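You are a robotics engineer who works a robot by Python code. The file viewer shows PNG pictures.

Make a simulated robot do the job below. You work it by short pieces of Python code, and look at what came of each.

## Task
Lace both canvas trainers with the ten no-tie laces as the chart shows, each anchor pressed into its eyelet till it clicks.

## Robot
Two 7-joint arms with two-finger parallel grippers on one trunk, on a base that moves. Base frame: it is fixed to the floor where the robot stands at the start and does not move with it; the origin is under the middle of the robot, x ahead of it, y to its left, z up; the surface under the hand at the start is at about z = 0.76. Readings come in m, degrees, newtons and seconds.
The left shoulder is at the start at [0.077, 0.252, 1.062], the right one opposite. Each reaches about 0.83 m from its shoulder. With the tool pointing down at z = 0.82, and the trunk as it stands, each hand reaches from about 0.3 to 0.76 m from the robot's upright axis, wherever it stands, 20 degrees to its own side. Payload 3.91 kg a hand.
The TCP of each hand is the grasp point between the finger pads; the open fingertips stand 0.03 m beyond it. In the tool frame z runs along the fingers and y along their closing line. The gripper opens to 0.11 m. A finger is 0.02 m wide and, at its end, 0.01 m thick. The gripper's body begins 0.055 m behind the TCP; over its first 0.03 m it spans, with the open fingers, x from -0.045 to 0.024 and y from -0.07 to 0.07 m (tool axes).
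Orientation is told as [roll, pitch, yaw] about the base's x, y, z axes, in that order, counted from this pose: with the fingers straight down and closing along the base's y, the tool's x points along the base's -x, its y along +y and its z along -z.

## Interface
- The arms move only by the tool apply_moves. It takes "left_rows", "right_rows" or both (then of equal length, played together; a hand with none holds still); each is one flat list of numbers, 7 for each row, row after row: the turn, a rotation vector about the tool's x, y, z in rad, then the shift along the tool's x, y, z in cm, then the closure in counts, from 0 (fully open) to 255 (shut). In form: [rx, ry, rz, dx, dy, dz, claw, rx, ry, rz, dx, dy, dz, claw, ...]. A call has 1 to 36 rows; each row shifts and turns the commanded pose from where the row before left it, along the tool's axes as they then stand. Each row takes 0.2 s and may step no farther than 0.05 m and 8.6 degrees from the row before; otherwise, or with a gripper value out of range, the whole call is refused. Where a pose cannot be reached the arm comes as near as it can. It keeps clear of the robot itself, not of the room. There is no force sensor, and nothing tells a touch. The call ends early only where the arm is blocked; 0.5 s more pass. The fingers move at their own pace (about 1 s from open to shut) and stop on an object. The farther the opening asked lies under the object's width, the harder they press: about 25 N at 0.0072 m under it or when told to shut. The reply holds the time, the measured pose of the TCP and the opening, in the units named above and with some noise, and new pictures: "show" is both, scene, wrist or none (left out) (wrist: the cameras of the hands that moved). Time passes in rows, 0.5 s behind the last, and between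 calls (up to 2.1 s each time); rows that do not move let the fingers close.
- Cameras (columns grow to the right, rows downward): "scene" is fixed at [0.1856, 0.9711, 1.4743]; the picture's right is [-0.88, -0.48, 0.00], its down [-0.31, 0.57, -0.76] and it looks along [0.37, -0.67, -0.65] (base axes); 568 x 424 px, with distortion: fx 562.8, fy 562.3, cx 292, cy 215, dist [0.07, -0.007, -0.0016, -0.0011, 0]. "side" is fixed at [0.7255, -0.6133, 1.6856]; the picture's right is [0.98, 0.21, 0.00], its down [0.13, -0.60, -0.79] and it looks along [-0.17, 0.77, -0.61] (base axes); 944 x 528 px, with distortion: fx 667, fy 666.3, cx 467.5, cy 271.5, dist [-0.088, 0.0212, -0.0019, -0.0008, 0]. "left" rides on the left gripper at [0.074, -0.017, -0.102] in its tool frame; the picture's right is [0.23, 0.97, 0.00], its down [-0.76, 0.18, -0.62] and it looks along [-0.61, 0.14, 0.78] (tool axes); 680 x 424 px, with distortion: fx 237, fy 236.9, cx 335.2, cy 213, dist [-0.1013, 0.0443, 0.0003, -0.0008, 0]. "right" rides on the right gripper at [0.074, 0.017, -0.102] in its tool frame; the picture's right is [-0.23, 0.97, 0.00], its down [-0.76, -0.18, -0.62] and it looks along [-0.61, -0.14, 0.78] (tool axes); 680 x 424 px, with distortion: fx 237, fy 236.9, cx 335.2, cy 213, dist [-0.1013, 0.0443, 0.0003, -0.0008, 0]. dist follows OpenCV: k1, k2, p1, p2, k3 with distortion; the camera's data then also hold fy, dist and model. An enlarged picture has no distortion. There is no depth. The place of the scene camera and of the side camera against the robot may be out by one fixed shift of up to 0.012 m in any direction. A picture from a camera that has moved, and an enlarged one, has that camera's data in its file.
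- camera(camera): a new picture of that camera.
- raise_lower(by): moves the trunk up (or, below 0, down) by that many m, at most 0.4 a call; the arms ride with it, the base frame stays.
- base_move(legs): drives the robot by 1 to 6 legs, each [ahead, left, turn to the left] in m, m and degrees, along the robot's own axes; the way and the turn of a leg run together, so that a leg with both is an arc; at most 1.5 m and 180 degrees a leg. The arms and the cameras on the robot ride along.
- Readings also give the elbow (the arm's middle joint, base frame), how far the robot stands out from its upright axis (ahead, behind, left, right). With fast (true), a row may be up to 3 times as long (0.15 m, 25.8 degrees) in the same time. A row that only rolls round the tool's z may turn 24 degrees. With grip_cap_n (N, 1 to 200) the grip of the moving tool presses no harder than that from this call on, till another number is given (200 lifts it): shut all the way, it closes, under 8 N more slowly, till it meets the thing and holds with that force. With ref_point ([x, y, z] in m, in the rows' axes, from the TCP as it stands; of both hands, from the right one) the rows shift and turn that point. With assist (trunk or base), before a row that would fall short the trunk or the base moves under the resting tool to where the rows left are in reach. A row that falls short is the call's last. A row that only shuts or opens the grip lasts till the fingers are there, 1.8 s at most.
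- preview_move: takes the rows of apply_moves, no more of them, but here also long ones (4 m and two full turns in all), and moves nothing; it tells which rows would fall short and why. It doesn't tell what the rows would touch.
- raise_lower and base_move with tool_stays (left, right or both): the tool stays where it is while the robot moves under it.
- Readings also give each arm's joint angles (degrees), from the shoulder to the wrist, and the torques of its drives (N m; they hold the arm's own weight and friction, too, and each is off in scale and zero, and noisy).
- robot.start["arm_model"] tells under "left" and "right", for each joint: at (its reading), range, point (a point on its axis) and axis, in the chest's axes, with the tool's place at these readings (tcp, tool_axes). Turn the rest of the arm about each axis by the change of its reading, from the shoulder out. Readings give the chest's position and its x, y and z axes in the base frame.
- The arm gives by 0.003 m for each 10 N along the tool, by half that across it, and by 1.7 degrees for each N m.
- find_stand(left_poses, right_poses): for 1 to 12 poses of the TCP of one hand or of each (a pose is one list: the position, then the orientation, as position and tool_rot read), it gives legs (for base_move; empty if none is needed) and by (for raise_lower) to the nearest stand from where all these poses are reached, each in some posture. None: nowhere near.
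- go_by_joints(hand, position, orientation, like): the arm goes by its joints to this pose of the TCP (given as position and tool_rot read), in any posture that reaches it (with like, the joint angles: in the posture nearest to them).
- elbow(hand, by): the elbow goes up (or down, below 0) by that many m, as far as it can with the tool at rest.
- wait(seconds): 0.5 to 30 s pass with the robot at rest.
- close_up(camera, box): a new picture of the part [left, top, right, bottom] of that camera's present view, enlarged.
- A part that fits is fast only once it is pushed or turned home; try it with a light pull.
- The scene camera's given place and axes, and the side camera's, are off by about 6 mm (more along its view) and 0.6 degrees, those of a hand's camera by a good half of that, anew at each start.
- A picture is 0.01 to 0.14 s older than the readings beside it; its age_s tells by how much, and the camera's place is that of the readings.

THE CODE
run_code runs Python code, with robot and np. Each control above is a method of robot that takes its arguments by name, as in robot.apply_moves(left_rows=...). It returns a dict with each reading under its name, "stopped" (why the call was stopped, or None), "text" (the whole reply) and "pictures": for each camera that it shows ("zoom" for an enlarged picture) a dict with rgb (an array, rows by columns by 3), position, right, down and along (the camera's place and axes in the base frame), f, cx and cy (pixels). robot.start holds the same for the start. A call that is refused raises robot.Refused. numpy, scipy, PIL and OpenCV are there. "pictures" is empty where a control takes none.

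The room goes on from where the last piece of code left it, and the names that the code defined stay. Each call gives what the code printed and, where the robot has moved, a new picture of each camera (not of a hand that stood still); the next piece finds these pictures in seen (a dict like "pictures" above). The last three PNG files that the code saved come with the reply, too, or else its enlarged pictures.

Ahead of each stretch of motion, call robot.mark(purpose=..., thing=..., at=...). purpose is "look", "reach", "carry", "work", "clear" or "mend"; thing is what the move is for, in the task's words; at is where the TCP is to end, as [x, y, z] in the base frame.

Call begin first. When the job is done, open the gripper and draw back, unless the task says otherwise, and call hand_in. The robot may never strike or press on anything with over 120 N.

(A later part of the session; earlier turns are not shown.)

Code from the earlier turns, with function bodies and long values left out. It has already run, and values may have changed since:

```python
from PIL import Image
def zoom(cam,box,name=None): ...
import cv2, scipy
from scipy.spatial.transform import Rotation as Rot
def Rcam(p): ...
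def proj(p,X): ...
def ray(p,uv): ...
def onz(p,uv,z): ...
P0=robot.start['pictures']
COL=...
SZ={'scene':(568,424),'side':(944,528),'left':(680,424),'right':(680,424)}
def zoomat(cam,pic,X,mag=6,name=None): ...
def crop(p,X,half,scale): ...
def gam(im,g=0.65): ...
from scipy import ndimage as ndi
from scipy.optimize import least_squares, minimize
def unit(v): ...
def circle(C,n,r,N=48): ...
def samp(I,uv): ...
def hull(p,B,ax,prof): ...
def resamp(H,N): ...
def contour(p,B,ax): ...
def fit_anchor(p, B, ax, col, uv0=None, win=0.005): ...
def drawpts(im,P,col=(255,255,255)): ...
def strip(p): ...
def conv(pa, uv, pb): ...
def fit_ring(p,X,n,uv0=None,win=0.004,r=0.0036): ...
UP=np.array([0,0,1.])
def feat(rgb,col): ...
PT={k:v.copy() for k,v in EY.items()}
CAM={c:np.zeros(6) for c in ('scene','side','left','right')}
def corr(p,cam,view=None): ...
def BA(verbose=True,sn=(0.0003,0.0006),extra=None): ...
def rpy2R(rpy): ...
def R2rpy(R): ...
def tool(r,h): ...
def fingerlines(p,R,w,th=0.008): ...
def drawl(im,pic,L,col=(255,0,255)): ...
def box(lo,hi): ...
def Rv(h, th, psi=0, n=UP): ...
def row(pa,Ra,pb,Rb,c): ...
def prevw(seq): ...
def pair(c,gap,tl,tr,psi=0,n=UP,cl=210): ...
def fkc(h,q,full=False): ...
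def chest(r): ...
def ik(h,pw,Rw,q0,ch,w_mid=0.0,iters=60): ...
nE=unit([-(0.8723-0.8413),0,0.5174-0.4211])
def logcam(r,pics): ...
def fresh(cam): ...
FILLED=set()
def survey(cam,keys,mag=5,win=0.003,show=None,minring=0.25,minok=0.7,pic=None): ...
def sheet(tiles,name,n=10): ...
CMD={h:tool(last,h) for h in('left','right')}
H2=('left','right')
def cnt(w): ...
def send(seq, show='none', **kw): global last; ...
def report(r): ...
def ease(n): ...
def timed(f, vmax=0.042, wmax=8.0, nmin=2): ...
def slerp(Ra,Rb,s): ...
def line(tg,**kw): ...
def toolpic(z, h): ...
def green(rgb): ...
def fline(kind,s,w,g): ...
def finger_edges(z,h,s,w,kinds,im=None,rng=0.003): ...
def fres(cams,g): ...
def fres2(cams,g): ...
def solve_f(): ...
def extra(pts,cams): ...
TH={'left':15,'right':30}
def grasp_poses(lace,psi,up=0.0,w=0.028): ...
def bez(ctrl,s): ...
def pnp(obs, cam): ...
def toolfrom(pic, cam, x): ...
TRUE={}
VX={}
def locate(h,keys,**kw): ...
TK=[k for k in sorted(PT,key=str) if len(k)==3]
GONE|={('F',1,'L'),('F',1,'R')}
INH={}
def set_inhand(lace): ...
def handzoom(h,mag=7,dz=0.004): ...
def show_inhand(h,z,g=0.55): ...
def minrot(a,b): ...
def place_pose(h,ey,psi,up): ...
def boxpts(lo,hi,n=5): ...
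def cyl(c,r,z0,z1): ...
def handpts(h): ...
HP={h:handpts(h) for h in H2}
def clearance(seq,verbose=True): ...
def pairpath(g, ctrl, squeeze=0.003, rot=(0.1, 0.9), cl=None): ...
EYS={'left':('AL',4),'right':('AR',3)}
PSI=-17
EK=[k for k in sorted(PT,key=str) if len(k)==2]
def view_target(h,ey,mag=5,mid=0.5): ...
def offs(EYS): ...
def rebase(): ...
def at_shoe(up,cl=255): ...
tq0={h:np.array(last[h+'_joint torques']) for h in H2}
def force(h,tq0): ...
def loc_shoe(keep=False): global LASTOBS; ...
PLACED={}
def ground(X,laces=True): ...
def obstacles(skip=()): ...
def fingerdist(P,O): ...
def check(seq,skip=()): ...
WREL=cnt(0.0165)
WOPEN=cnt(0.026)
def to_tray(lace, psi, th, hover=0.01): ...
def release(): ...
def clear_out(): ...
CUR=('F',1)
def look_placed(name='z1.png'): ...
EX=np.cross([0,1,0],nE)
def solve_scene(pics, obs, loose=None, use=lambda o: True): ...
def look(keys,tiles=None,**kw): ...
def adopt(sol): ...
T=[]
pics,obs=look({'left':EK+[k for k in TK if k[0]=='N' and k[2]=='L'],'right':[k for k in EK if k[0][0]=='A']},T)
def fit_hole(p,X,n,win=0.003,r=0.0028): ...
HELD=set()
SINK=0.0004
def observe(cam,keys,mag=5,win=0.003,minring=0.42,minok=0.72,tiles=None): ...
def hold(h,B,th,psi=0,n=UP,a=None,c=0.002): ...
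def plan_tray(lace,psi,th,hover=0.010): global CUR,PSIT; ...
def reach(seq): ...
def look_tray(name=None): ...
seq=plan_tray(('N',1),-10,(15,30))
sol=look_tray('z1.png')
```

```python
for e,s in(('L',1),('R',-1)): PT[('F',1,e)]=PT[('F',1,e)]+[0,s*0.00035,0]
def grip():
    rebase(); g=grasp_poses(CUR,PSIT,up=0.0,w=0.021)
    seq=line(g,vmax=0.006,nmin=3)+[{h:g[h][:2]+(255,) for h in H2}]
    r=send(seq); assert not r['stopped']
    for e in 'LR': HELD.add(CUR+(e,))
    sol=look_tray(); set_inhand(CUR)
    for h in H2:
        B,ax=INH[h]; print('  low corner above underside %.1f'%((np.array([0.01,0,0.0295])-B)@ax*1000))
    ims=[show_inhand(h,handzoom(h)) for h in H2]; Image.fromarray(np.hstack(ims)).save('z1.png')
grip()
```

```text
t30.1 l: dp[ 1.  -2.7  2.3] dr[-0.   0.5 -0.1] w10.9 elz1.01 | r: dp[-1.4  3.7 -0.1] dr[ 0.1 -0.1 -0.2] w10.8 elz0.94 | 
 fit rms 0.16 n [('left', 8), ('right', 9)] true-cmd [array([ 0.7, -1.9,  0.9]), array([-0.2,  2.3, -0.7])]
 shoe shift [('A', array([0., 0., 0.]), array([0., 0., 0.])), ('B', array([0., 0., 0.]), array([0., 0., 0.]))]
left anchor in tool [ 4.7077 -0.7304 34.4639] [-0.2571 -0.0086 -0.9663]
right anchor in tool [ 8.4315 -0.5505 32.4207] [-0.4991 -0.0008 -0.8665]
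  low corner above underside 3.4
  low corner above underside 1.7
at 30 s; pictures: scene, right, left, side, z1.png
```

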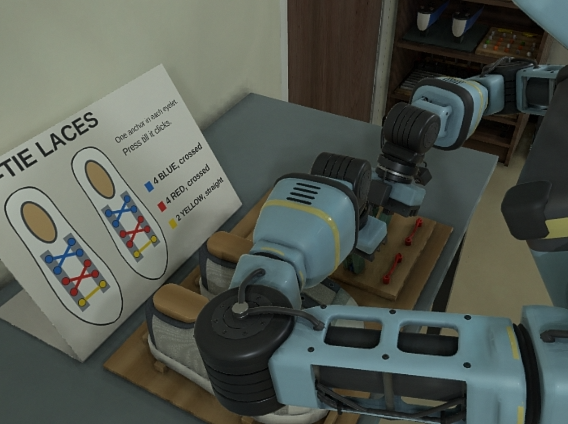

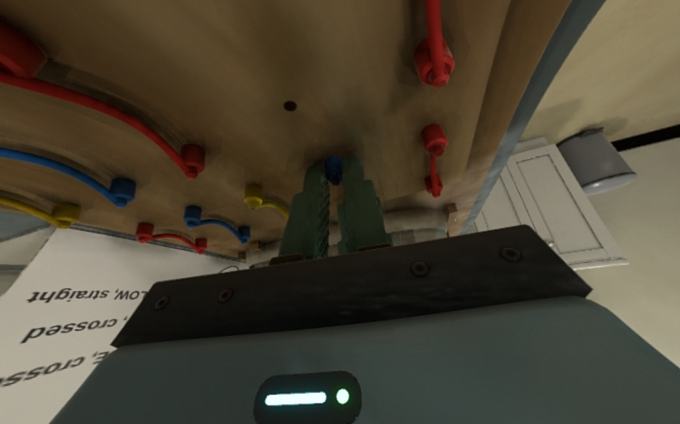

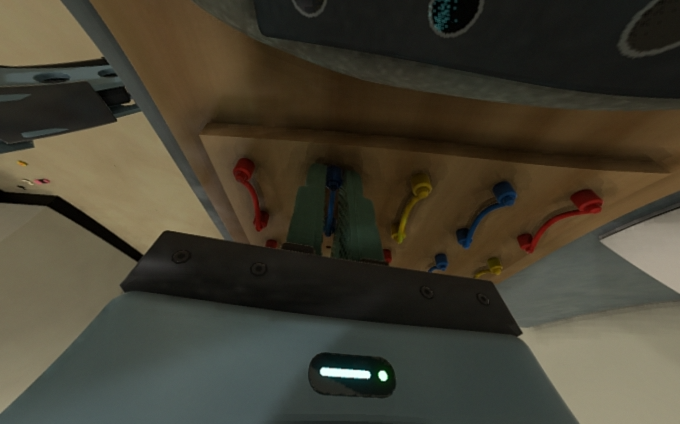

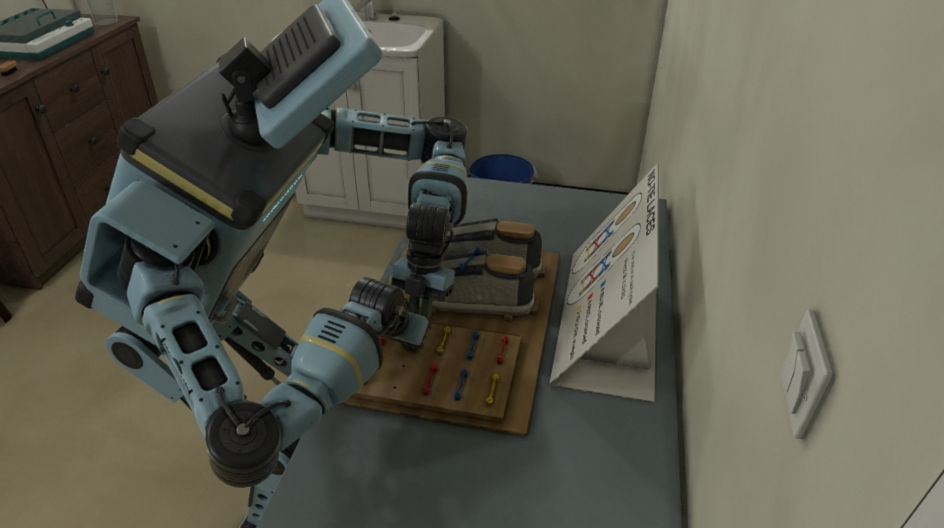

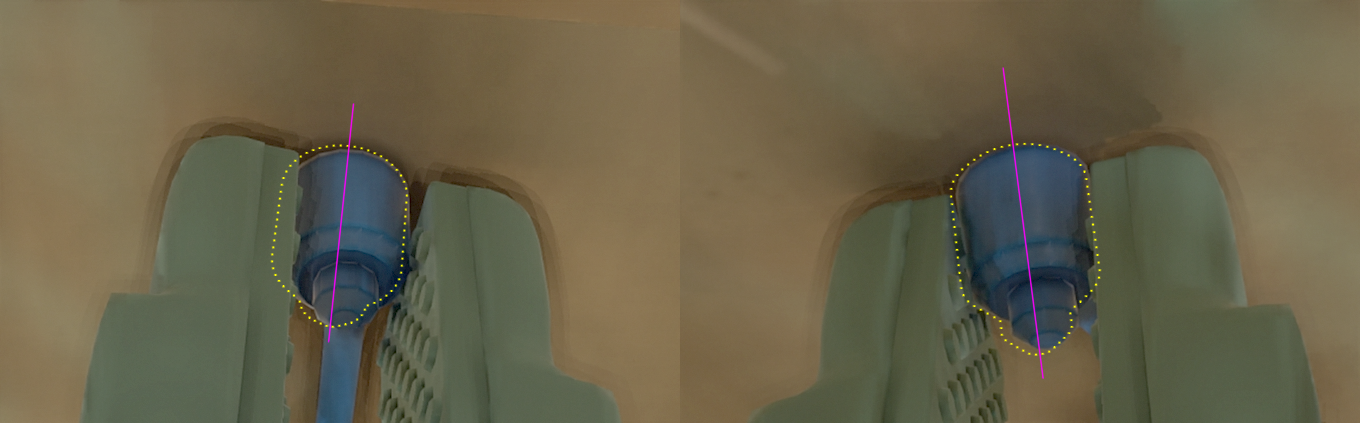

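```python
def refine_inhand(h,z,verbose=True):
    q=toolpic(z,h); B0,ax0=INH0[h]; F=feat(z['rgb'],COL[CUR].replace('b','B')); G=green(z['rgb'])
    sc=z['f']/((B0-q['position'])@q['along']); x=np.zeros(4)
    def pose(x):
        ax=Rot.from_rotvec([0,x[3],0]).apply(ax0); return B0+ax0*0.007-ax*0.007+x[:3],ax
    for it,w in enumerate((0.0016,0.001,0.0007)):
        B,ax=pose(x); P,N=contour(q,B,ax); t=np.linspace(-w,w,25)*sc
        pr=samp(F,P[:,None,:]+t[None,:,None]*N[:,None,:]); gr=samp(G,P[:,None,:]+t[None,:,None]*N[:,None,:])
        hi=pr[:,:4].mean(1);lo=pr[:,-4:].mean(1); ok=(hi-lo>0.5)&(gr[:,-8:].mean(1)<0.35)
        if ok.sum()<8: print('  inhand',h,'too few edges'); return
        e=(np.clip((pr[ok]-lo[ok,None])/(hi-lo)[ok,None],0,1).mean(1)-0.5)*(t[-1]-t[0])*25/24
        Pk=P[ok];Nk=N[ok]
        # height along the axis of each outline point
        a,b=proj(q,[B,B+ax*0.017]); hh_=np.clip(((Pk-a)@(b-a))/((b-a)@(b-a)),0,1)*0.017
        def pts(x):
            B,ax=pose(x); return proj(q,B+hh_[:,None]*ax)
        p0=pts(x)
        def f(y):
            r=(((pts(y)-p0)*Nk).sum(1)-e)/sc/0.0004; r=r/(1+(r/0.8)**2)**0.25
            return np.r_[r,y[0]/0.0006,(B0[1]+y[1])/0.0006,y[2]/0.0006,y[3]/0.03]
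        x=least_squares(f,x,x_scale=[.001,.001,.001,.02]).x
    INH[h]=pose(x)
    if verbose: print('  inhand',h,'edges',ok.sum(),'shift',(x[:3]*1000).round(1),'tilt %.1f'%np.degrees(x[3]),'at',(INH[h][0]*1000).round(1))
def plan_carry(eL,eR,psi,hover=0.0135):
    global EYS,PSI,INH0
    EYS={'left':eL,'right':eR}; PSI=psi
    for h in H2: INH[h]=(INH[h][0]*[1,0,1],INH[h][1])
    INH0=dict(INH)
    g={h:place_pose(h,EYS[h],PSI,hover)+(255,) for h in H2}; a=dict(CMD)
    seq=[{h:(a[h][0]+UP*u,a[h][1],255) for h in H2} for u in(0.004,0.013)]
    for h in H2: CMD[h]=seq[-1][h][:2]
    far=eL[0][0]=='B'; nr=CUR[0]=='N'
    f=pairpath(g,lambda c0,c1:[c0,c0+[0,0.0,0.17 if nr else 0.13]]+([np.array([(c0[0]+c1[0])/2,0.42,max(0.95,c1[2]+0.06,0.97 if c0[0]>0.52 else 0)])] if far else [])+[c1+nE*0.075+[0,-0.012,0],c1],rot=(0.12,0.88))
    s2=timed(f,vmax=0.038,wmax=6.5); CMD.update(a)
    seq+=s2[0:]
    seq.append(seq[-1])
    check(seq,skip=[CUR+('L',),CUR+('R',)])
    O=obstacles([CUR+('L',),CUR+('R',)])
    def pin(s,h): return s[h][0]+s[h][1]@(INH[h][0]-INH[h][1]*0.008)
    print('  pins: over ground',[int(round(1000*min(pin(s,h)[2]-ground(pin(s,h)[None])[0] for h in H2))) for s in seq],'to anchors',[int(round(1000*min(np.linalg.norm(O-pin(s,h),axis=1).min() for h in H2))) for s in seq])
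    return seq[:-1]
NAME={'b':'blue','r':'red','y':'yellow'}
def look_shoe(loose=False,name=None,refine=False):
    sh=EYS['left'][0][0]; T=[]
    KL=[k for k in EK if k[0][0]==sh or (sh=='A' and k[0]=='BR')]; KR=[k for k in EK if k[0][0]==sh or (sh=='B' and k[0]=='AL')]
    pics,obs=look({'left':KL,'right':KR},T,win=0.004); sol=solve_scene(pics,obs,loose=sh if loose else None)
    if name: sheet(T,name)
    keep=dict(PT); adopt(sol)
    ims=[]
    for h in H2:
        p,R=TRUE[h]; B,ax=INH[h]; E=R.T@(PT[EYS[h]]-p)
        z=zoomat(h,toolpic(P0[h],h),(B+ax*0.017+E)/2,6)
        if refine: refine_inhand(h,z)
        im=show_inhand(h,z); drawpts(im,proj(toolpic(z,h),circle(E,R.T@nE,0.0046,16)),(0,255,255)); ims.append(im)
    offs(EYS); Image.fromarray(np.hstack(ims)).save('z1.png')
    if loose: PT.update(keep)
    return sol
def carry(seq):
    robot.mark(purpose='carry',thing=NAME[COL[CUR]]+' lace',at=list(map(float,at_shoe(0)['left'][0])))
    r=send(seq); assert not r['stopped']
    for e,s in(('L',1),('R',-1)):
        k=CUR+(e,); GONE.add(k); HELD.discard(k); PT[k]=PT[k]+[0,s*0.00035,0]
seq=plan_carry(('AL',3),('AR',4),17)
O=obstacles(); print('at seat: finger to neighbours',[round(1000*fingerdist(at_shoe(0)[h],O),1) for h in H2],'opened',[round(1000*fingerdist(at_shoe(0,WREL)[h],O),1) for h in H2])
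carry(seq)
sol=look_shoe(name='z2.png',refine=True)
r=robot.wait(seconds=0.5); last=r; report(r)
sol=look_shoe(refine=True)
```

```text
hands 26.0 cams [33. 70.] fingers [  6.  15.  28.  49.  74. 102. 127.  90.  77.  75.  64.  47.  29.  15.  15.]
  finger to other anchors [33, 37, 41, 52, 71, 81, 74, 65, 60, 56, 52, 34, 17, 8, 8]
  every row is in reach
  pins: over ground [-5, 4, 17, 38, 64, 92, 117, 135, 68, 65, 55, 37, 19, 5, 5] to anchors [52, 52, 52, 58, 72, 93, 81, 69, 58, 48, 40, 30, 20, 19, 19]
at seat: finger to neighbours [np.float64(3.7), np.float64(3.8)] opened [np.float64(1.0), np.float64(1.1)]
t33.3 l: dp[ 0.8 -1.2  0.7] dr[-0.1 -0.   0.1] w10.9 elz1.06 | r: dp[1.3 2.3 2.2] dr[-0.  -0.  -0.4] w10.7 elz1.01 | 
 fit rms 0.05 n [('left', 11), ('right', 5)] true-cmd [array([ 0.4, -1.3,  0.6]), array([1.2, 2.2, 1.1])]
 shoe shift [('A', array([0.01, 0.01, 0.13]), array([-0.3, -0.4,  0. ])), ('B', array([-0.  , -0.  ,  0.07]), array([-0.5, -0.5,  0. ]))]
  inhand left edges 39 shift [-0.5 -0.4 -0.2] tilt -1.0 at [ 4.1 -0.4 34.3]
  inhand right edges 25 shift [-0.3  0.2 -0.1] tilt -0.2 at [ 8.1  0.2 32.3]
  left: head vs eyelet  along 0.7 across -1.8 up 14.1  tilt 1.1
  right: head vs eyelet  along 1.5 across 2.6 up 14.3  tilt 0.2
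t33.8 l: dp[ 0.7 -1.3  1. ] dr[-0. -0. -0.] w10.9 elz1.06 | r: dp[1.2 1.7 1.9] dr[-0.  -0.  -0.4] w10.7 elz1.01 | 
 fit rms 0.05 n [('left', 11), ('right', 5)] true-cmd [array([-0.1, -1.4,  0.9]), array([0.6, 1.9, 1.7])]
 shoe shift [('A', array([-0.  , -0.  ,  0.04]), array([-0.3,  0.1,  0. ])), ('B', array([-0.  , -0.  ,  0.05]), array([-0.3,  0.1,  0. ]))]
  inhand left edges 38 shift [-0.5 -0.4 -0.2] tilt -1.2 at [ 4.  -0.4 34.3]
  inhand right edges 26 shift [-0.3  0.2 -0.1] tilt 0.0 at [ 8.2  0.2 32.3]
  left: head vs eyelet  along 0.5 across -1.8 up 14.5  tilt 1.2
  right: head vs eyelet  along 1.4 across 2.1 up 15.0  tilt 0.1
at 34 s; pictures: scene, right, left, side, z2.png, z1.png
```

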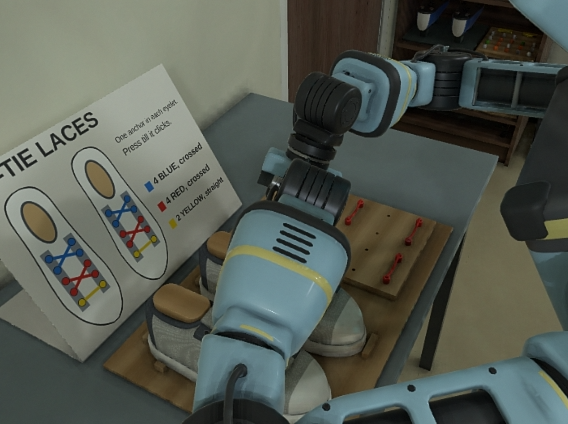

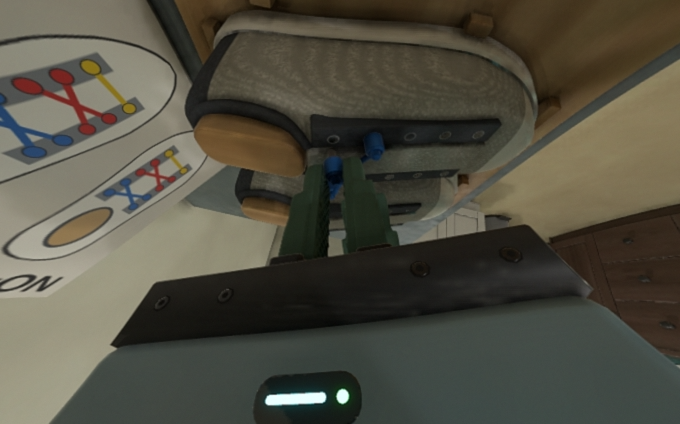

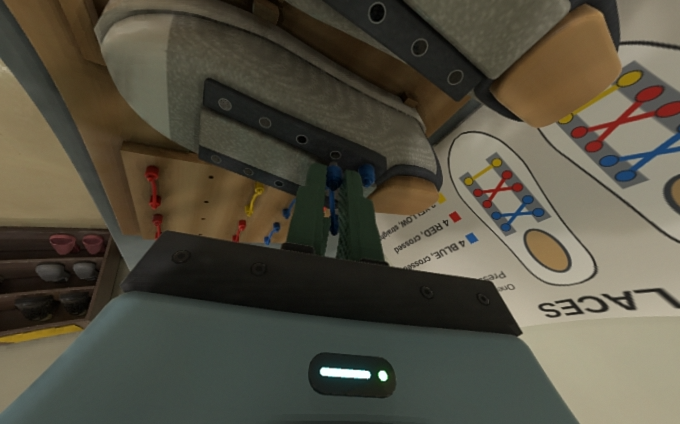

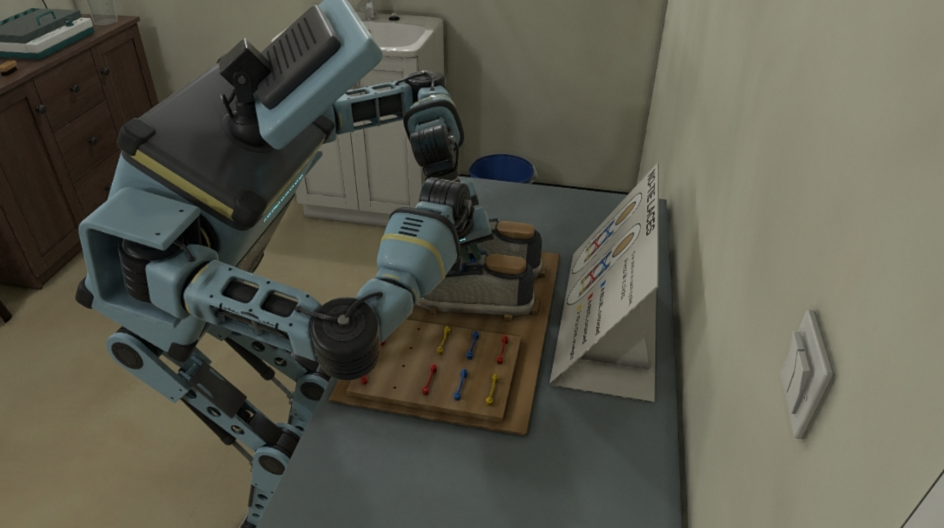

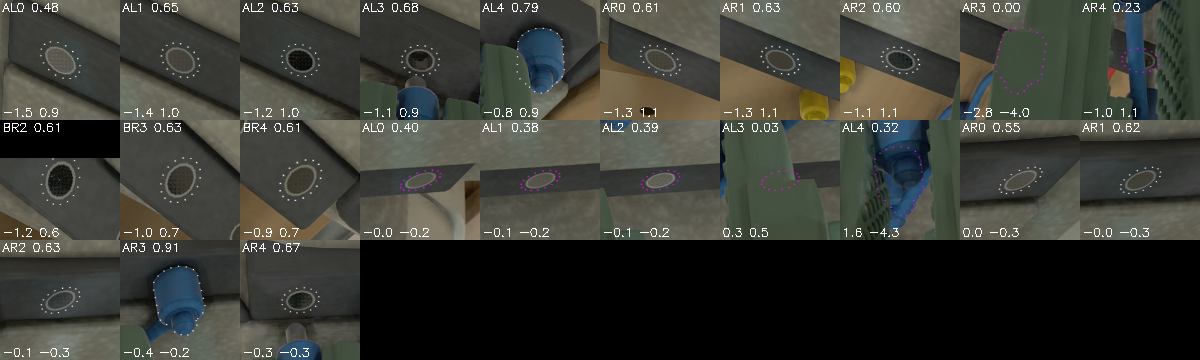

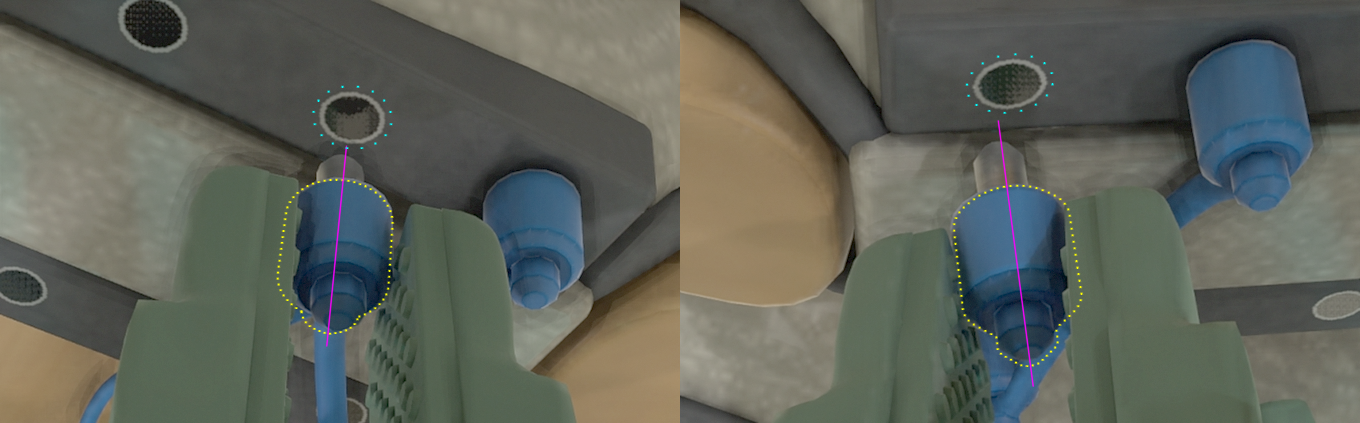

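```python
def refine_inhand(h,z,verbose=True):
    q=toolpic(z,h); B0,ax0=INH0[h]; F=feat(z['rgb'],COL[CUR].replace('b','B')); G=green(z['rgb'])
    sc=z['f']/((B0-q['position'])@q['along']); x=np.zeros(5); e1=unit(np.cross([0,1,0],ax0))
    def pose(x):
        ax=Rot.from_rotvec(np.array([0,x[3],0])+e1*x[4]).apply(ax0); return B0+ax0*0.007-ax*0.007+x[:3],ax
    for it,w in enumerate((0.0016,0.001,0.0007)):
        B,ax=pose(x); P,N=contour(q,B,ax); t=np.linspace(-w,w,25)*sc
        pr=samp(F,P[:,None,:]+t[None,:,None]*N[:,None,:]); gr=samp(G,P[:,None,:]+t[None,:,None]*N[:,None,:])
        hi=pr[:,:4].mean(1);lo=pr[:,-4:].mean(1); side=1 if h=='left' else -1
        ok=(hi-lo>0.5)&((gr[:,-8:].mean(1)<0.35)|(side*N[:,0]>0.3))
        if ok.sum()<8: print('  inhand',h,'too few edges'); return
        e=(np.clip((pr[ok]-lo[ok,None])/(hi-lo)[ok,None],0,1).mean(1)-0.5)*(t[-1]-t[0])*25/24
        Pk=P[ok];Nk=N[ok]
        a,b=proj(q,[B,B+ax*0.017]); hh_=np.clip(((Pk-a)@(b-a))/((b-a)@(b-a)),0,1)*0.017
        def pts(x):
            B,ax=pose(x); return proj(q,B+hh_[:,None]*ax)
        p0=pts(x)
        def f(y):
            r=(((pts(y)-p0)*Nk).sum(1)-e)/sc/0.0004; r=r/(1+(r/0.8)**2)**0.25
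            return np.r_[r,y[0]/0.0006,(B0[1]+y[1])/0.0006,y[2]/0.0006,y[3]/0.03,y[4]/0.04]
        x=least_squares(f,x,x_scale=[.001,.001,.001,.02,.02]).x
    INH[h]=pose(x)
    if verbose: print('  inhand',h,'edges',ok.sum(),'shift',(x[:3]*1000).round(1),'tilts',np.degrees(x[3:]).round(1),'at',(INH[h][0]*1000).round(1))
def place_pose(h,ey,psi,up):
    # the pin's tip is aimed at the eyelet; a small lean in the grip is only half taken up by the hand
    R=Rv(h,TH[h],psi,nE); B,ax=INH[h]; R=slerp(R,minrot(R@ax,nE)@R,0.5)
    k=np.clip(up/0.008,0.4,1)*0.006
    return PT[ey]+nE*(up-k)-R@(B-ax*k),R
def offs(EYS):
    for h in H2:
        p,R=TRUE[h]; B,ax=INH[h]; d=p+R@B-PT[EYS[h]]; t=d-R@ax*0.006
        print(f'  {h}: head vs eyelet  along {d@EX*1000:.1f} across {d[1]*1000:.1f} up {d@nE*1000:.1f} | pin tip along {t@EX*1000:.1f} across {t[1]*1000:.1f} tilt {np.degrees(np.arccos(min(1,(R@ax)@nE))):.1f}')
sol=look_shoe(refine=True)
rebase()
r=send(line(at_shoe(0.0098),vmax=0.004,nmin=2))
sol=look_shoe(refine=True)
```

```text
fit rms 0.05 n [('left', 11), ('right', 5)] true-cmd [array([-0.2, -1.3,  1. ]), array([0.6, 1.9, 1.8])]
 shoe shift [('A', array([0., 0., 0.]), array([-0.1,  0. ,  0. ])), ('B', array([-0.  , -0.  , -0.02]), array([-0.1,  0. ,  0. ]))]
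  inhand left edges 42 shift [-0.6 -0.4 -0.2] tilts [-1.  -0.4] at [ 4.  -0.5 34.3]
  inhand right edges 42 shift [-0.3  0.4 -0.3] tilts [ 1.8 -3.1] at [ 8.3  0.  32. ]
  left: head vs eyelet  along 0.5 across -1.8 up 14.6 | pin tip along 0.5 across -2.0 tilt 1.1
  right: head vs eyelet  along 1.7 across 1.8 up 15.2 | pin tip along 2.1 across 1.7 tilt 3.7
t34.5 l: dp[ 1.8 -0.1 -0.1] dr[ 0.  -0.  -0.3] w10.9 elz1.05 | r: dp[ 0.3  1.  -0.4] dr[-0.1 -0.1  0. ] w10.7 elz1.00 | 
 fit rms 0.03 n [('left', 9), ('right', 5)] true-cmd [array([ 1.6, -0.3, -0.8]), array([ 1.4,  0.7, -0.4])]
 shoe shift [('A', array([-0.  , -0.01, -0.12]), array([ 0.9,  0.2, -0. ])), ('B', array([-0.  , -0.  , -0.14]), array([1.2, 0.1, 0. ]))]
  inhand left edges 38 shift [-0.4 -0.2 -0.1] tilts [-2.1 -2.3] at [ 4.1 -0.5 34.4]
  inhand right edges 42 shift [-0.3  0.3 -0.1] tilts [-0.2 -1.7] at [ 8.1  0.  32.3]
  left: head vs eyelet  along 0.2 across -0.4 up 8.7 | pin tip along 0.0 across -0.7 tilt 2.6
  right: head vs eyelet  along 0.2 across 0.9 up 9.1 | pin tip along 0.2 across 1.0 tilt 1.0
at 35 s; pictures: scene, right, left, side, z1.png
```

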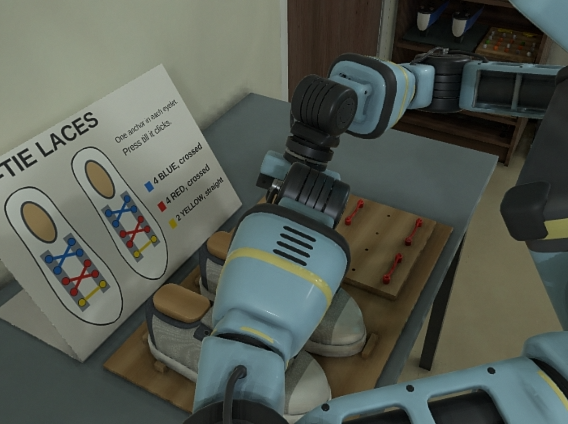

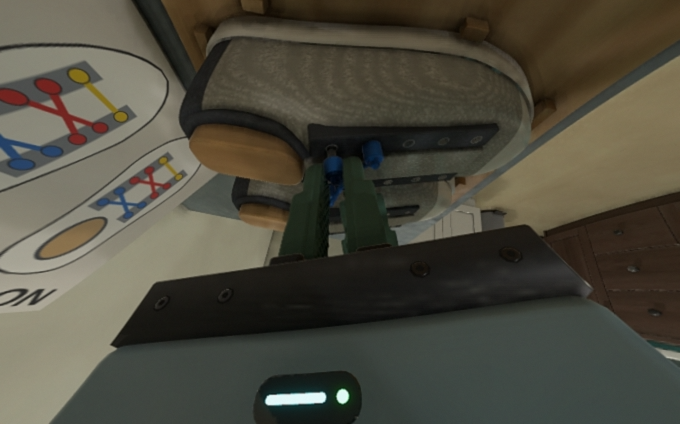

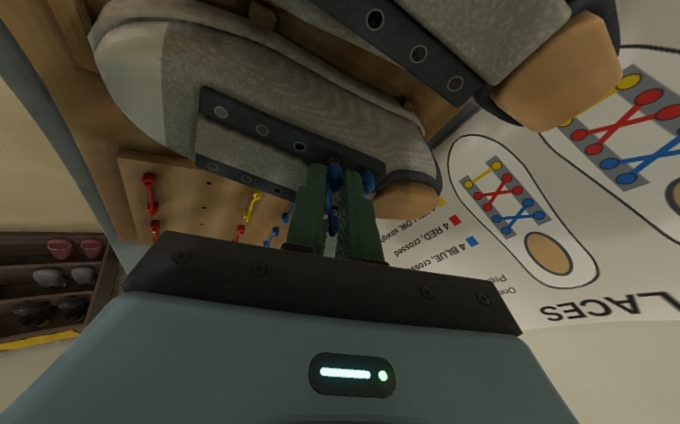

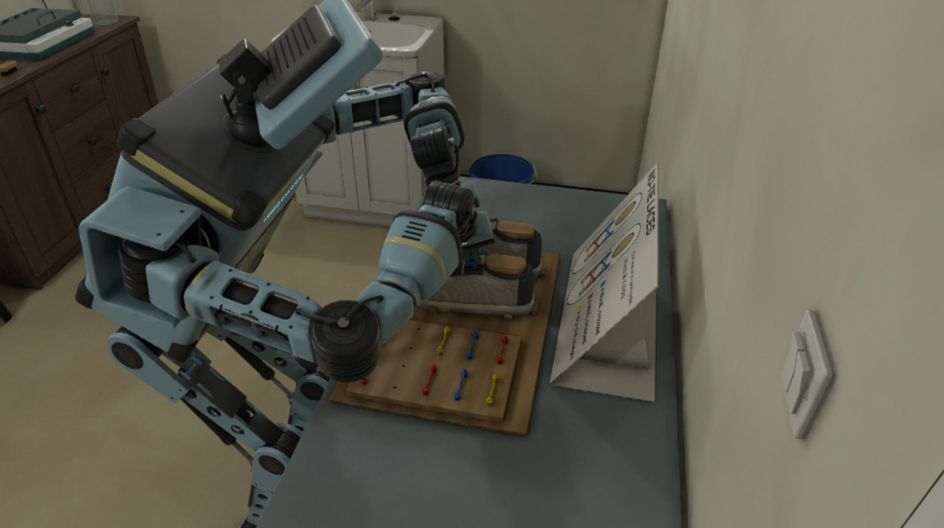

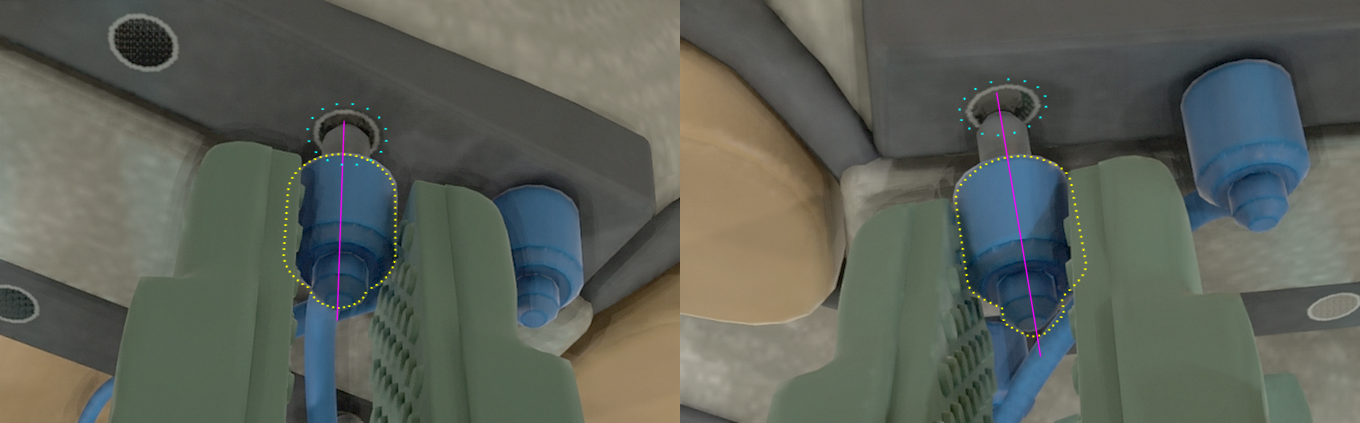

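```python
def place_pose(h,ey,psi,up):
    R=Rv(h,TH[h],psi,nE); R=minrot(R@INH0[h][1],nE)@R; B,ax=INH[h]; ax=unit(ax+INH0[h][1])
    k=np.clip(up/0.008,0.3,1)*0.006
    return PT[ey]+nE*(up-k)-R@(B-ax*k),R
def press(depth=-0.007,ups=(0.0075,0.0045,0.001,-0.002,-0.005)):
    global tq0
    rebase(); tq0={h:np.array(last[h+'_joint torques']) for h in H2}
    robot.mark(purpose='work',thing='anchors of the '+NAME[COL[CUR]]+' lace',at=list(map(float,at_shoe(0)['left'][0])))
    r=send([at_shoe(u) for u in tuple(ups)+(depth,)]); assert not r['stopped']
    print('  force',[force(h,tq0) for h in H2])
    return look_shoe(loose=True,refine=True)
sol=press()
```

```text
t36.1 l: dp[-2.7  0.7  6.4] dr[-0.2 -0.4 -0.1] w10.8 elz1.05 | r: dp[-2.8  0.1  8. ] dr[ 0.7 -0.8 -0. ] w10.7 elz1.00 | 
  force [array([  0.4,  -2.4, -14.2]), array([ -4.7,   0.3, -11.3])]
 fit rms 0.02 n [('left', 9), ('right', 4)] true-cmd [array([-2.8, -0.1,  5.9]), array([-3.2,  0.4,  5.6])]
 shoe shift [('A', array([-0.02,  0.05, -0.02]), array([-0.3,  0. ,  0.1])), ('B', array([0.  , 0.  , 0.03]), array([-0.3,  0. , -0. ]))]
  inhand left edges 44 shift [-0.4 -0.3 -0.2] tilts [ 0.  -0.1] at [ 4.3 -0.3 34.2]
  inhand right edges 49 shift [-0.2  0.1  0.1] tilts [-1.9 -0.1] at [ 8.   0.1 32.6]
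  left: head vs eyelet  along -0.2 across -0.1 up -0.5 | pin tip along -0.2 across -0.1 tilt 0.5
  right: head vs eyelet  along -0.9 across 0.9 up -1.0 | pin tip along -0.9 across 1.2 tilt 2.5
at 36 s; pictures: scene, right, left, side, z1.png
```

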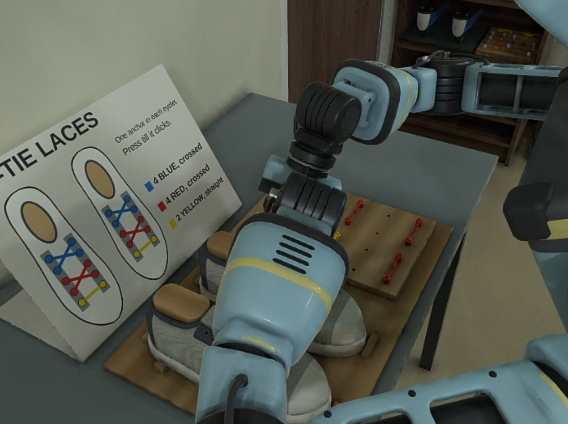

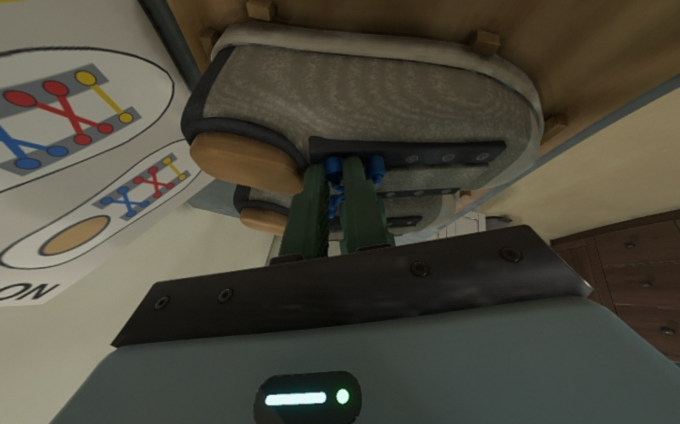

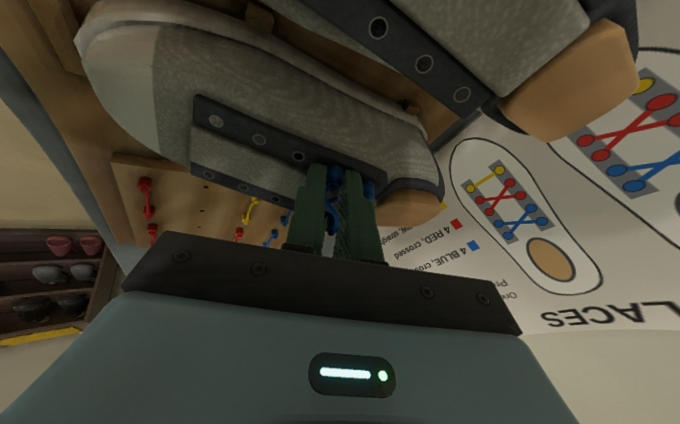

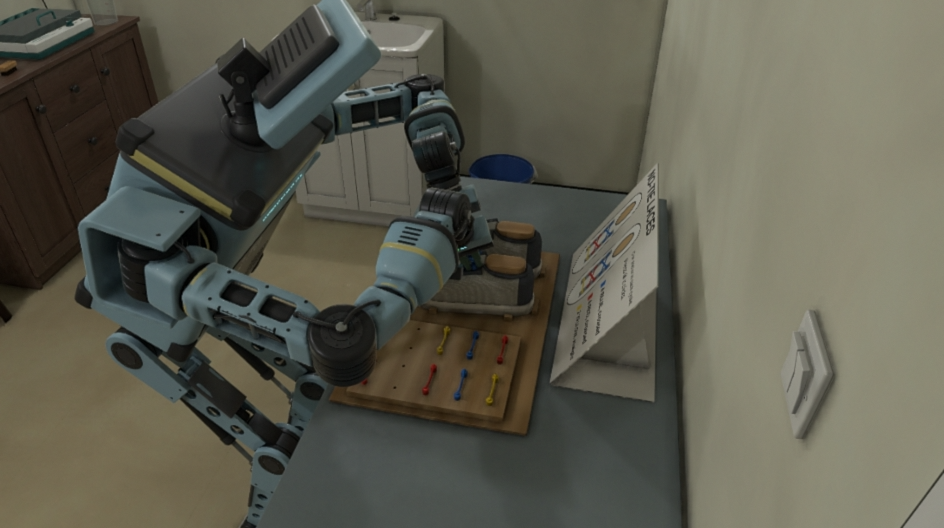

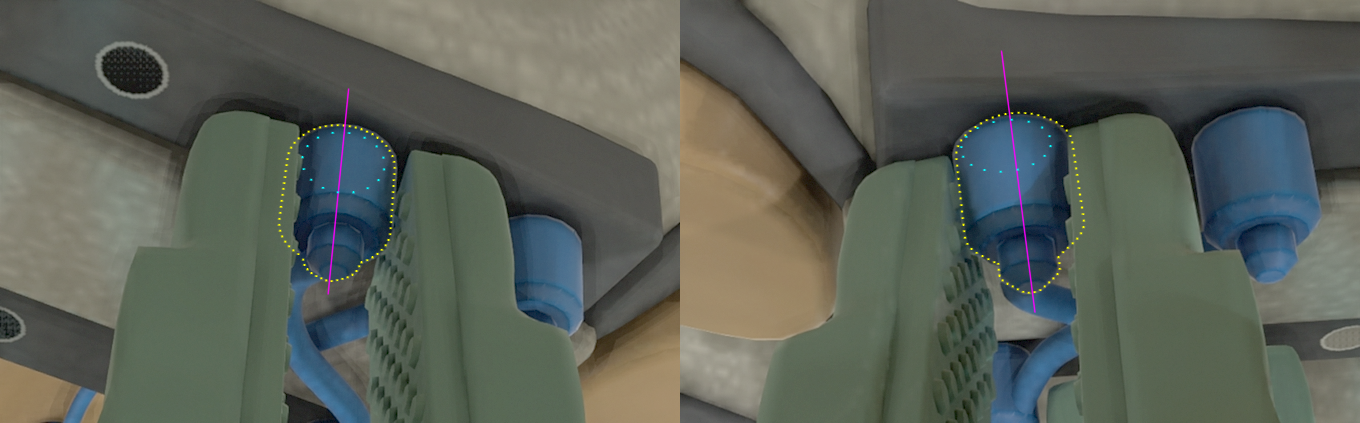

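```python
def pull(up=0.002):
    r=send([at_shoe(u) for u in (-0.0015,up)]); assert not r['stopped']
    print('  force',[force(h,tq0) for h in H2])
    return look_shoe(loose=True,refine=False)
sol=pull()
```

```text
t36.7 l: dp[ 0.5  0.9 -1.9] dr[-0.2  0.2 -0.1] w10.8 elz1.05 | r: dp[ 0.1  0.4 -0.7] dr[ 0.4 -0.4 -0.1] w10.7 elz1.00 | 
  force [array([1.6, 0.8, 2.8]), array([-4.9, -3. ,  2.3])]
 fit rms 0.03 n [('left', 8), ('right', 4)] true-cmd [array([ 0.2,  0.4, -2.4]), array([-0.4,  0.5, -3.1])]
 shoe shift [('A', array([ 0.06,  0.  , -0.03]), array([-0.4,  0.2, -0.2])), ('B', array([ 0.  ,  0.  , -0.01]), array([-0.4,  0.3, -0. ]))]
  left: head vs eyelet  along -0.3 across 0.1 up -0.3 | pin tip along -0.3 across 0.1 tilt 0.4
  right: head vs eyelet  along -0.6 across 0.5 up -0.7 | pin tip along -0.6 across 0.7 tilt 2.1
at 37 s; pictures: scene, side, z1.png
```

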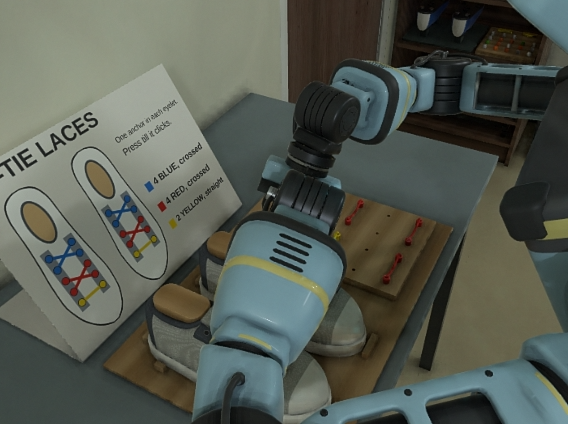

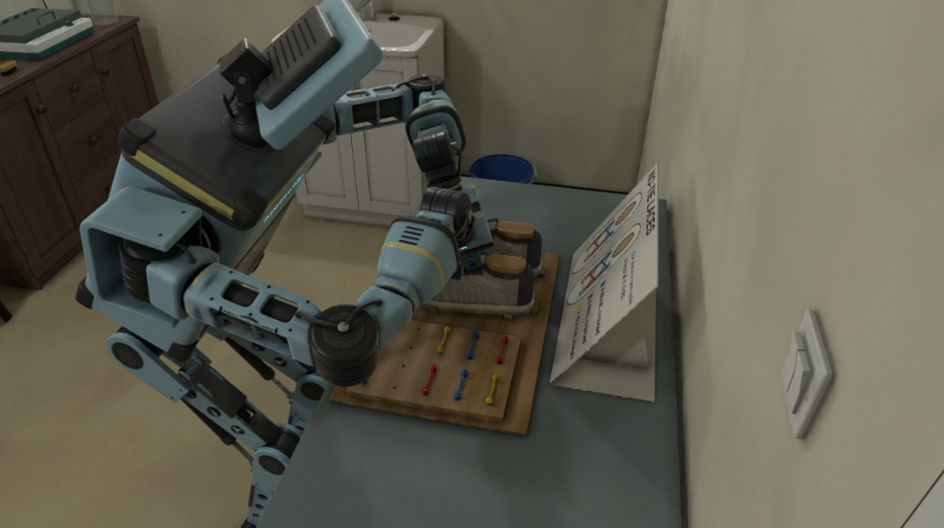

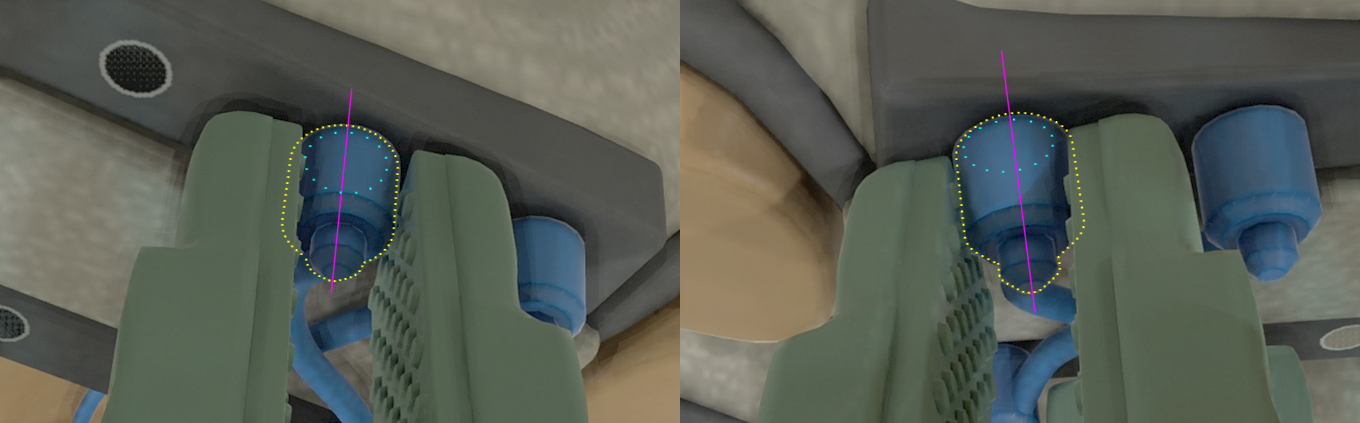

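```python
WREL=cnt(0.0158)
def clear_out():
    a=dict(CMD)
    seq=[{h:(a[h][0],a[h][1],WREL) for h in H2}]+[{h:(a[h][0]+nE*u,a[h][1],WREL) for h in H2} for u in(0.005,0.014,0.024)]
    robot.mark(purpose='clear',thing=NAME[COL[CUR]]+' lace',at=list(map(float,seq[-1]['left'][0])))
    r=send(seq); assert not r['stopped']
    for h in H2: PLACED[EYS[h]]=COL[CUR]
    sh=EYS['left'][0][0]
    KL=[k for k in EK if k[0][0]==sh or (sh=='A' and k[0]=='BR')]; KR=[k for k in EK if k[0][0]==sh or (sh=='B' and k[0]=='AL')]
    pics,obs=look({'left':KL,'right':KR},None,win=0.004); sol=solve_scene(pics,obs,use=lambda o:o['key'] not in EYS.values()); adopt(sol)
    print('  seat residuals',[(o['cam'][0],''.join(map(str,o['key'])),rr.round(1)) for o,rr in zip(obs,sol['res']) if o['kind']=='anchor'])
    look_placed()
    return sol
sol=clear_out()
```

```text
t38.2 l: dp[ 1.6  1.  -0.6] dr[-0.2  0.2 -0.1] w15.7 elz1.06 | r: dp[-2.3  0.3 -2.7] dr[ 0.2 -0.  -0. ] w15.7 elz1.01 | 
 fit rms 0.17 n [('left', 10), ('right', 6)] true-cmd [array([ 1.5,  0.8, -0.8]), array([-1.9, -0.2, -2.2])]
 shoe shift [('A', array([ 0.  , -0.  ,  0.05]), array([-0.1,  0.3,  0. ])), ('B', array([-0. , -0. ,  0.1]), array([-0.3,  0.3,  0. ]))]
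  seat residuals [('l', 'AL3', array([-0.1,  0.1])), ('l', 'AL4', array([-0.4, -0.2])), ('l', 'AR4', array([0.1, 0.6])), ('r', 'AR3', array([-0.8, -0.2])), ('r', 'AR4', array([-0.2,  0.2]))]
at 38 s; pictures: scene, right, left, side, z1.png
```

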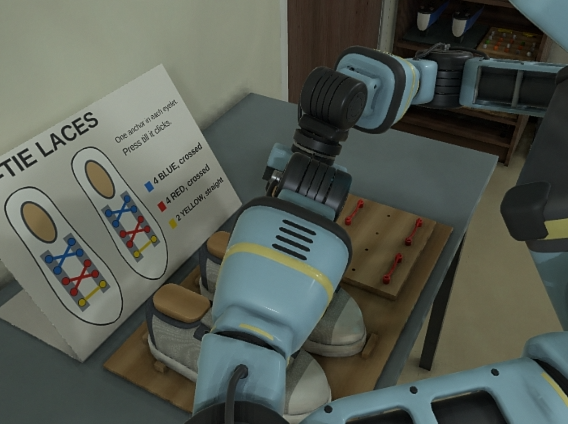

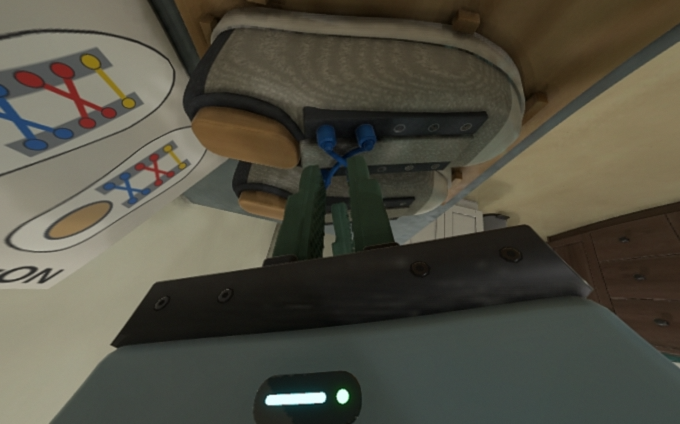

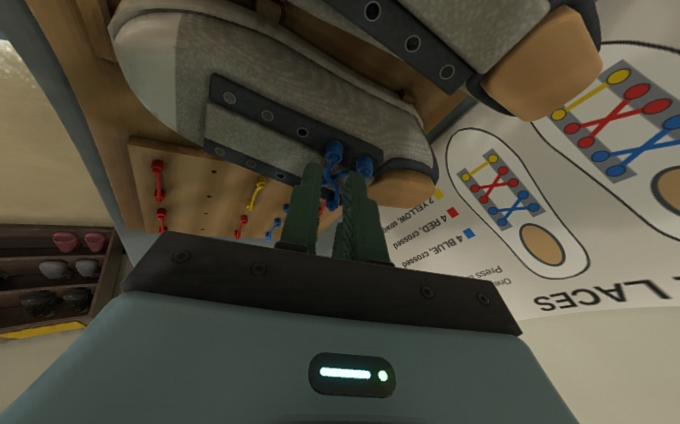

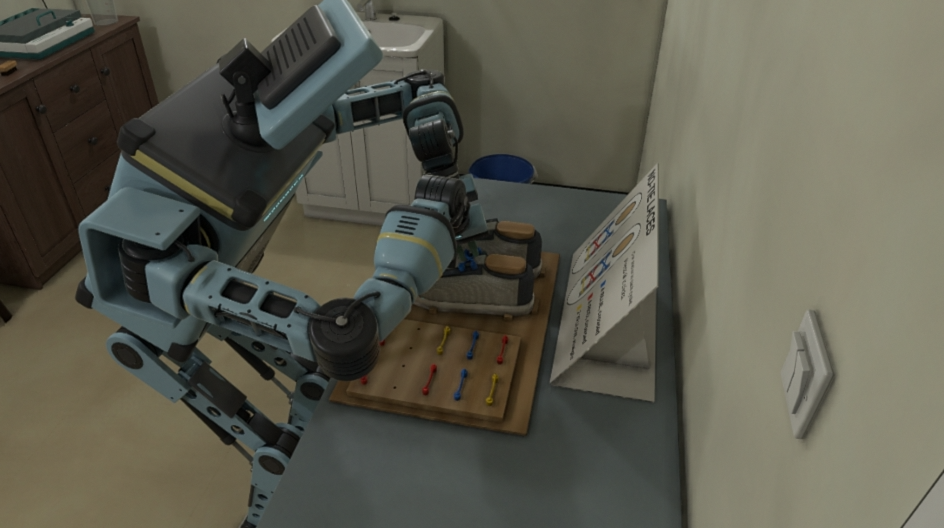

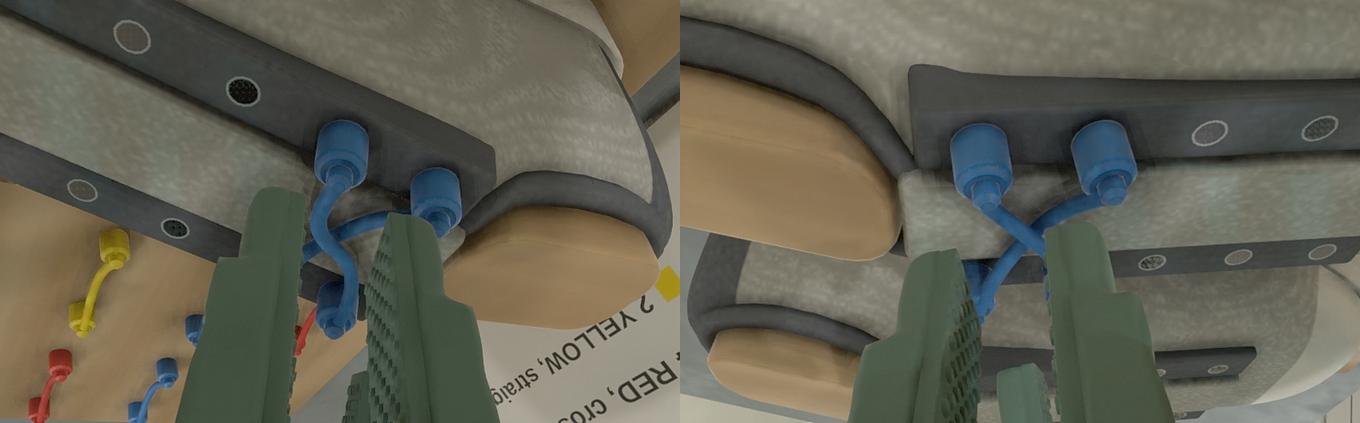

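```python
def pairpath(g,ctrl,squeeze=0.002,rot=(0.1,0.9),cl=None):
    a=dict(CMD); tip=lambda P:P[0]+P[1]@[0,0,0.033]
    c0=(tip(a['left'])+tip(a['right']))/2; c1=(tip(g['left'])+tip(g['right']))/2
    D=Rot.from_matrix([g[h][1]@a[h][1].T for h in H2]).mean(); C=ctrl(c0,c1); squeeze=max(squeeze,0)
    def f(s):
        u=np.clip((s-rot[0])/(rot[1]-rot[0]),0,1); u=3*u*u-2*u**3
        Du=Rot.from_rotvec(D.as_rotvec()*u).as_matrix(); c=bez(C,s); out={}
        for h in H2:
            o=(tip(a[h])-c0)*(1-u)+D.inv().apply(tip(g[h])-c1)*u; o=o*(1-squeeze/2*np.sin(np.pi*u)**2/np.linalg.norm(o))
            R=Du@slerp(a[h][1],D.inv().as_matrix()@g[h][1],u)
            out[h]=(c+Du@o-R@[0,0,0.033],R,g[h][2] if cl is None else cl(s))
        return out
    return f
seq=plan_tray(('N',3),10,(4,36))
print(clearance(seq,False).round())
clearance([grasp_poses(CUR,PSIT)])
# where the left camera block would be, against the measured heel block
g=grasp_poses(CUR,PSIT); W=g['left'][0]+HP['left']['cam']@g['left'][1].T; print(W.min(0),W.max(0))
Image.fromarray(gam(zoom('side',[420,215,560,330])['rgb'])).save('z1.png')
```

```text
hands 28.0 cams [37. 61.] fingers [ 36.  44.  44.  38. 107.  81.  52.  27.  12.]
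  finger to other anchors [20, 30, 26, 37, 58, 66, 37, 16, 8]
  every row is in reach
[[ 28.  38.  36. 141. 187.]
 [ 29.  44.  45. 150. 193.]
 [ 30.  44. 129. 155. 192.]
 [ 31.  38. 123. 152. 181.]
 [ 31. 107. 107. 136. 160.]
 [ 31.  82.  81. 108. 131.]
 [ 30.  53.  52.  77. 101.]
 [ 30.  28.  27.  52.  76.]
 [ 30.  13.  12.  37.  61.]]
hands 30.0 cams [27. 51.] fingers [2.]
[0.4842 0.3883 0.9017] [0.5338 0.4316 0.937 ]
at 38 s; pictures: scene, side, z1.png
```

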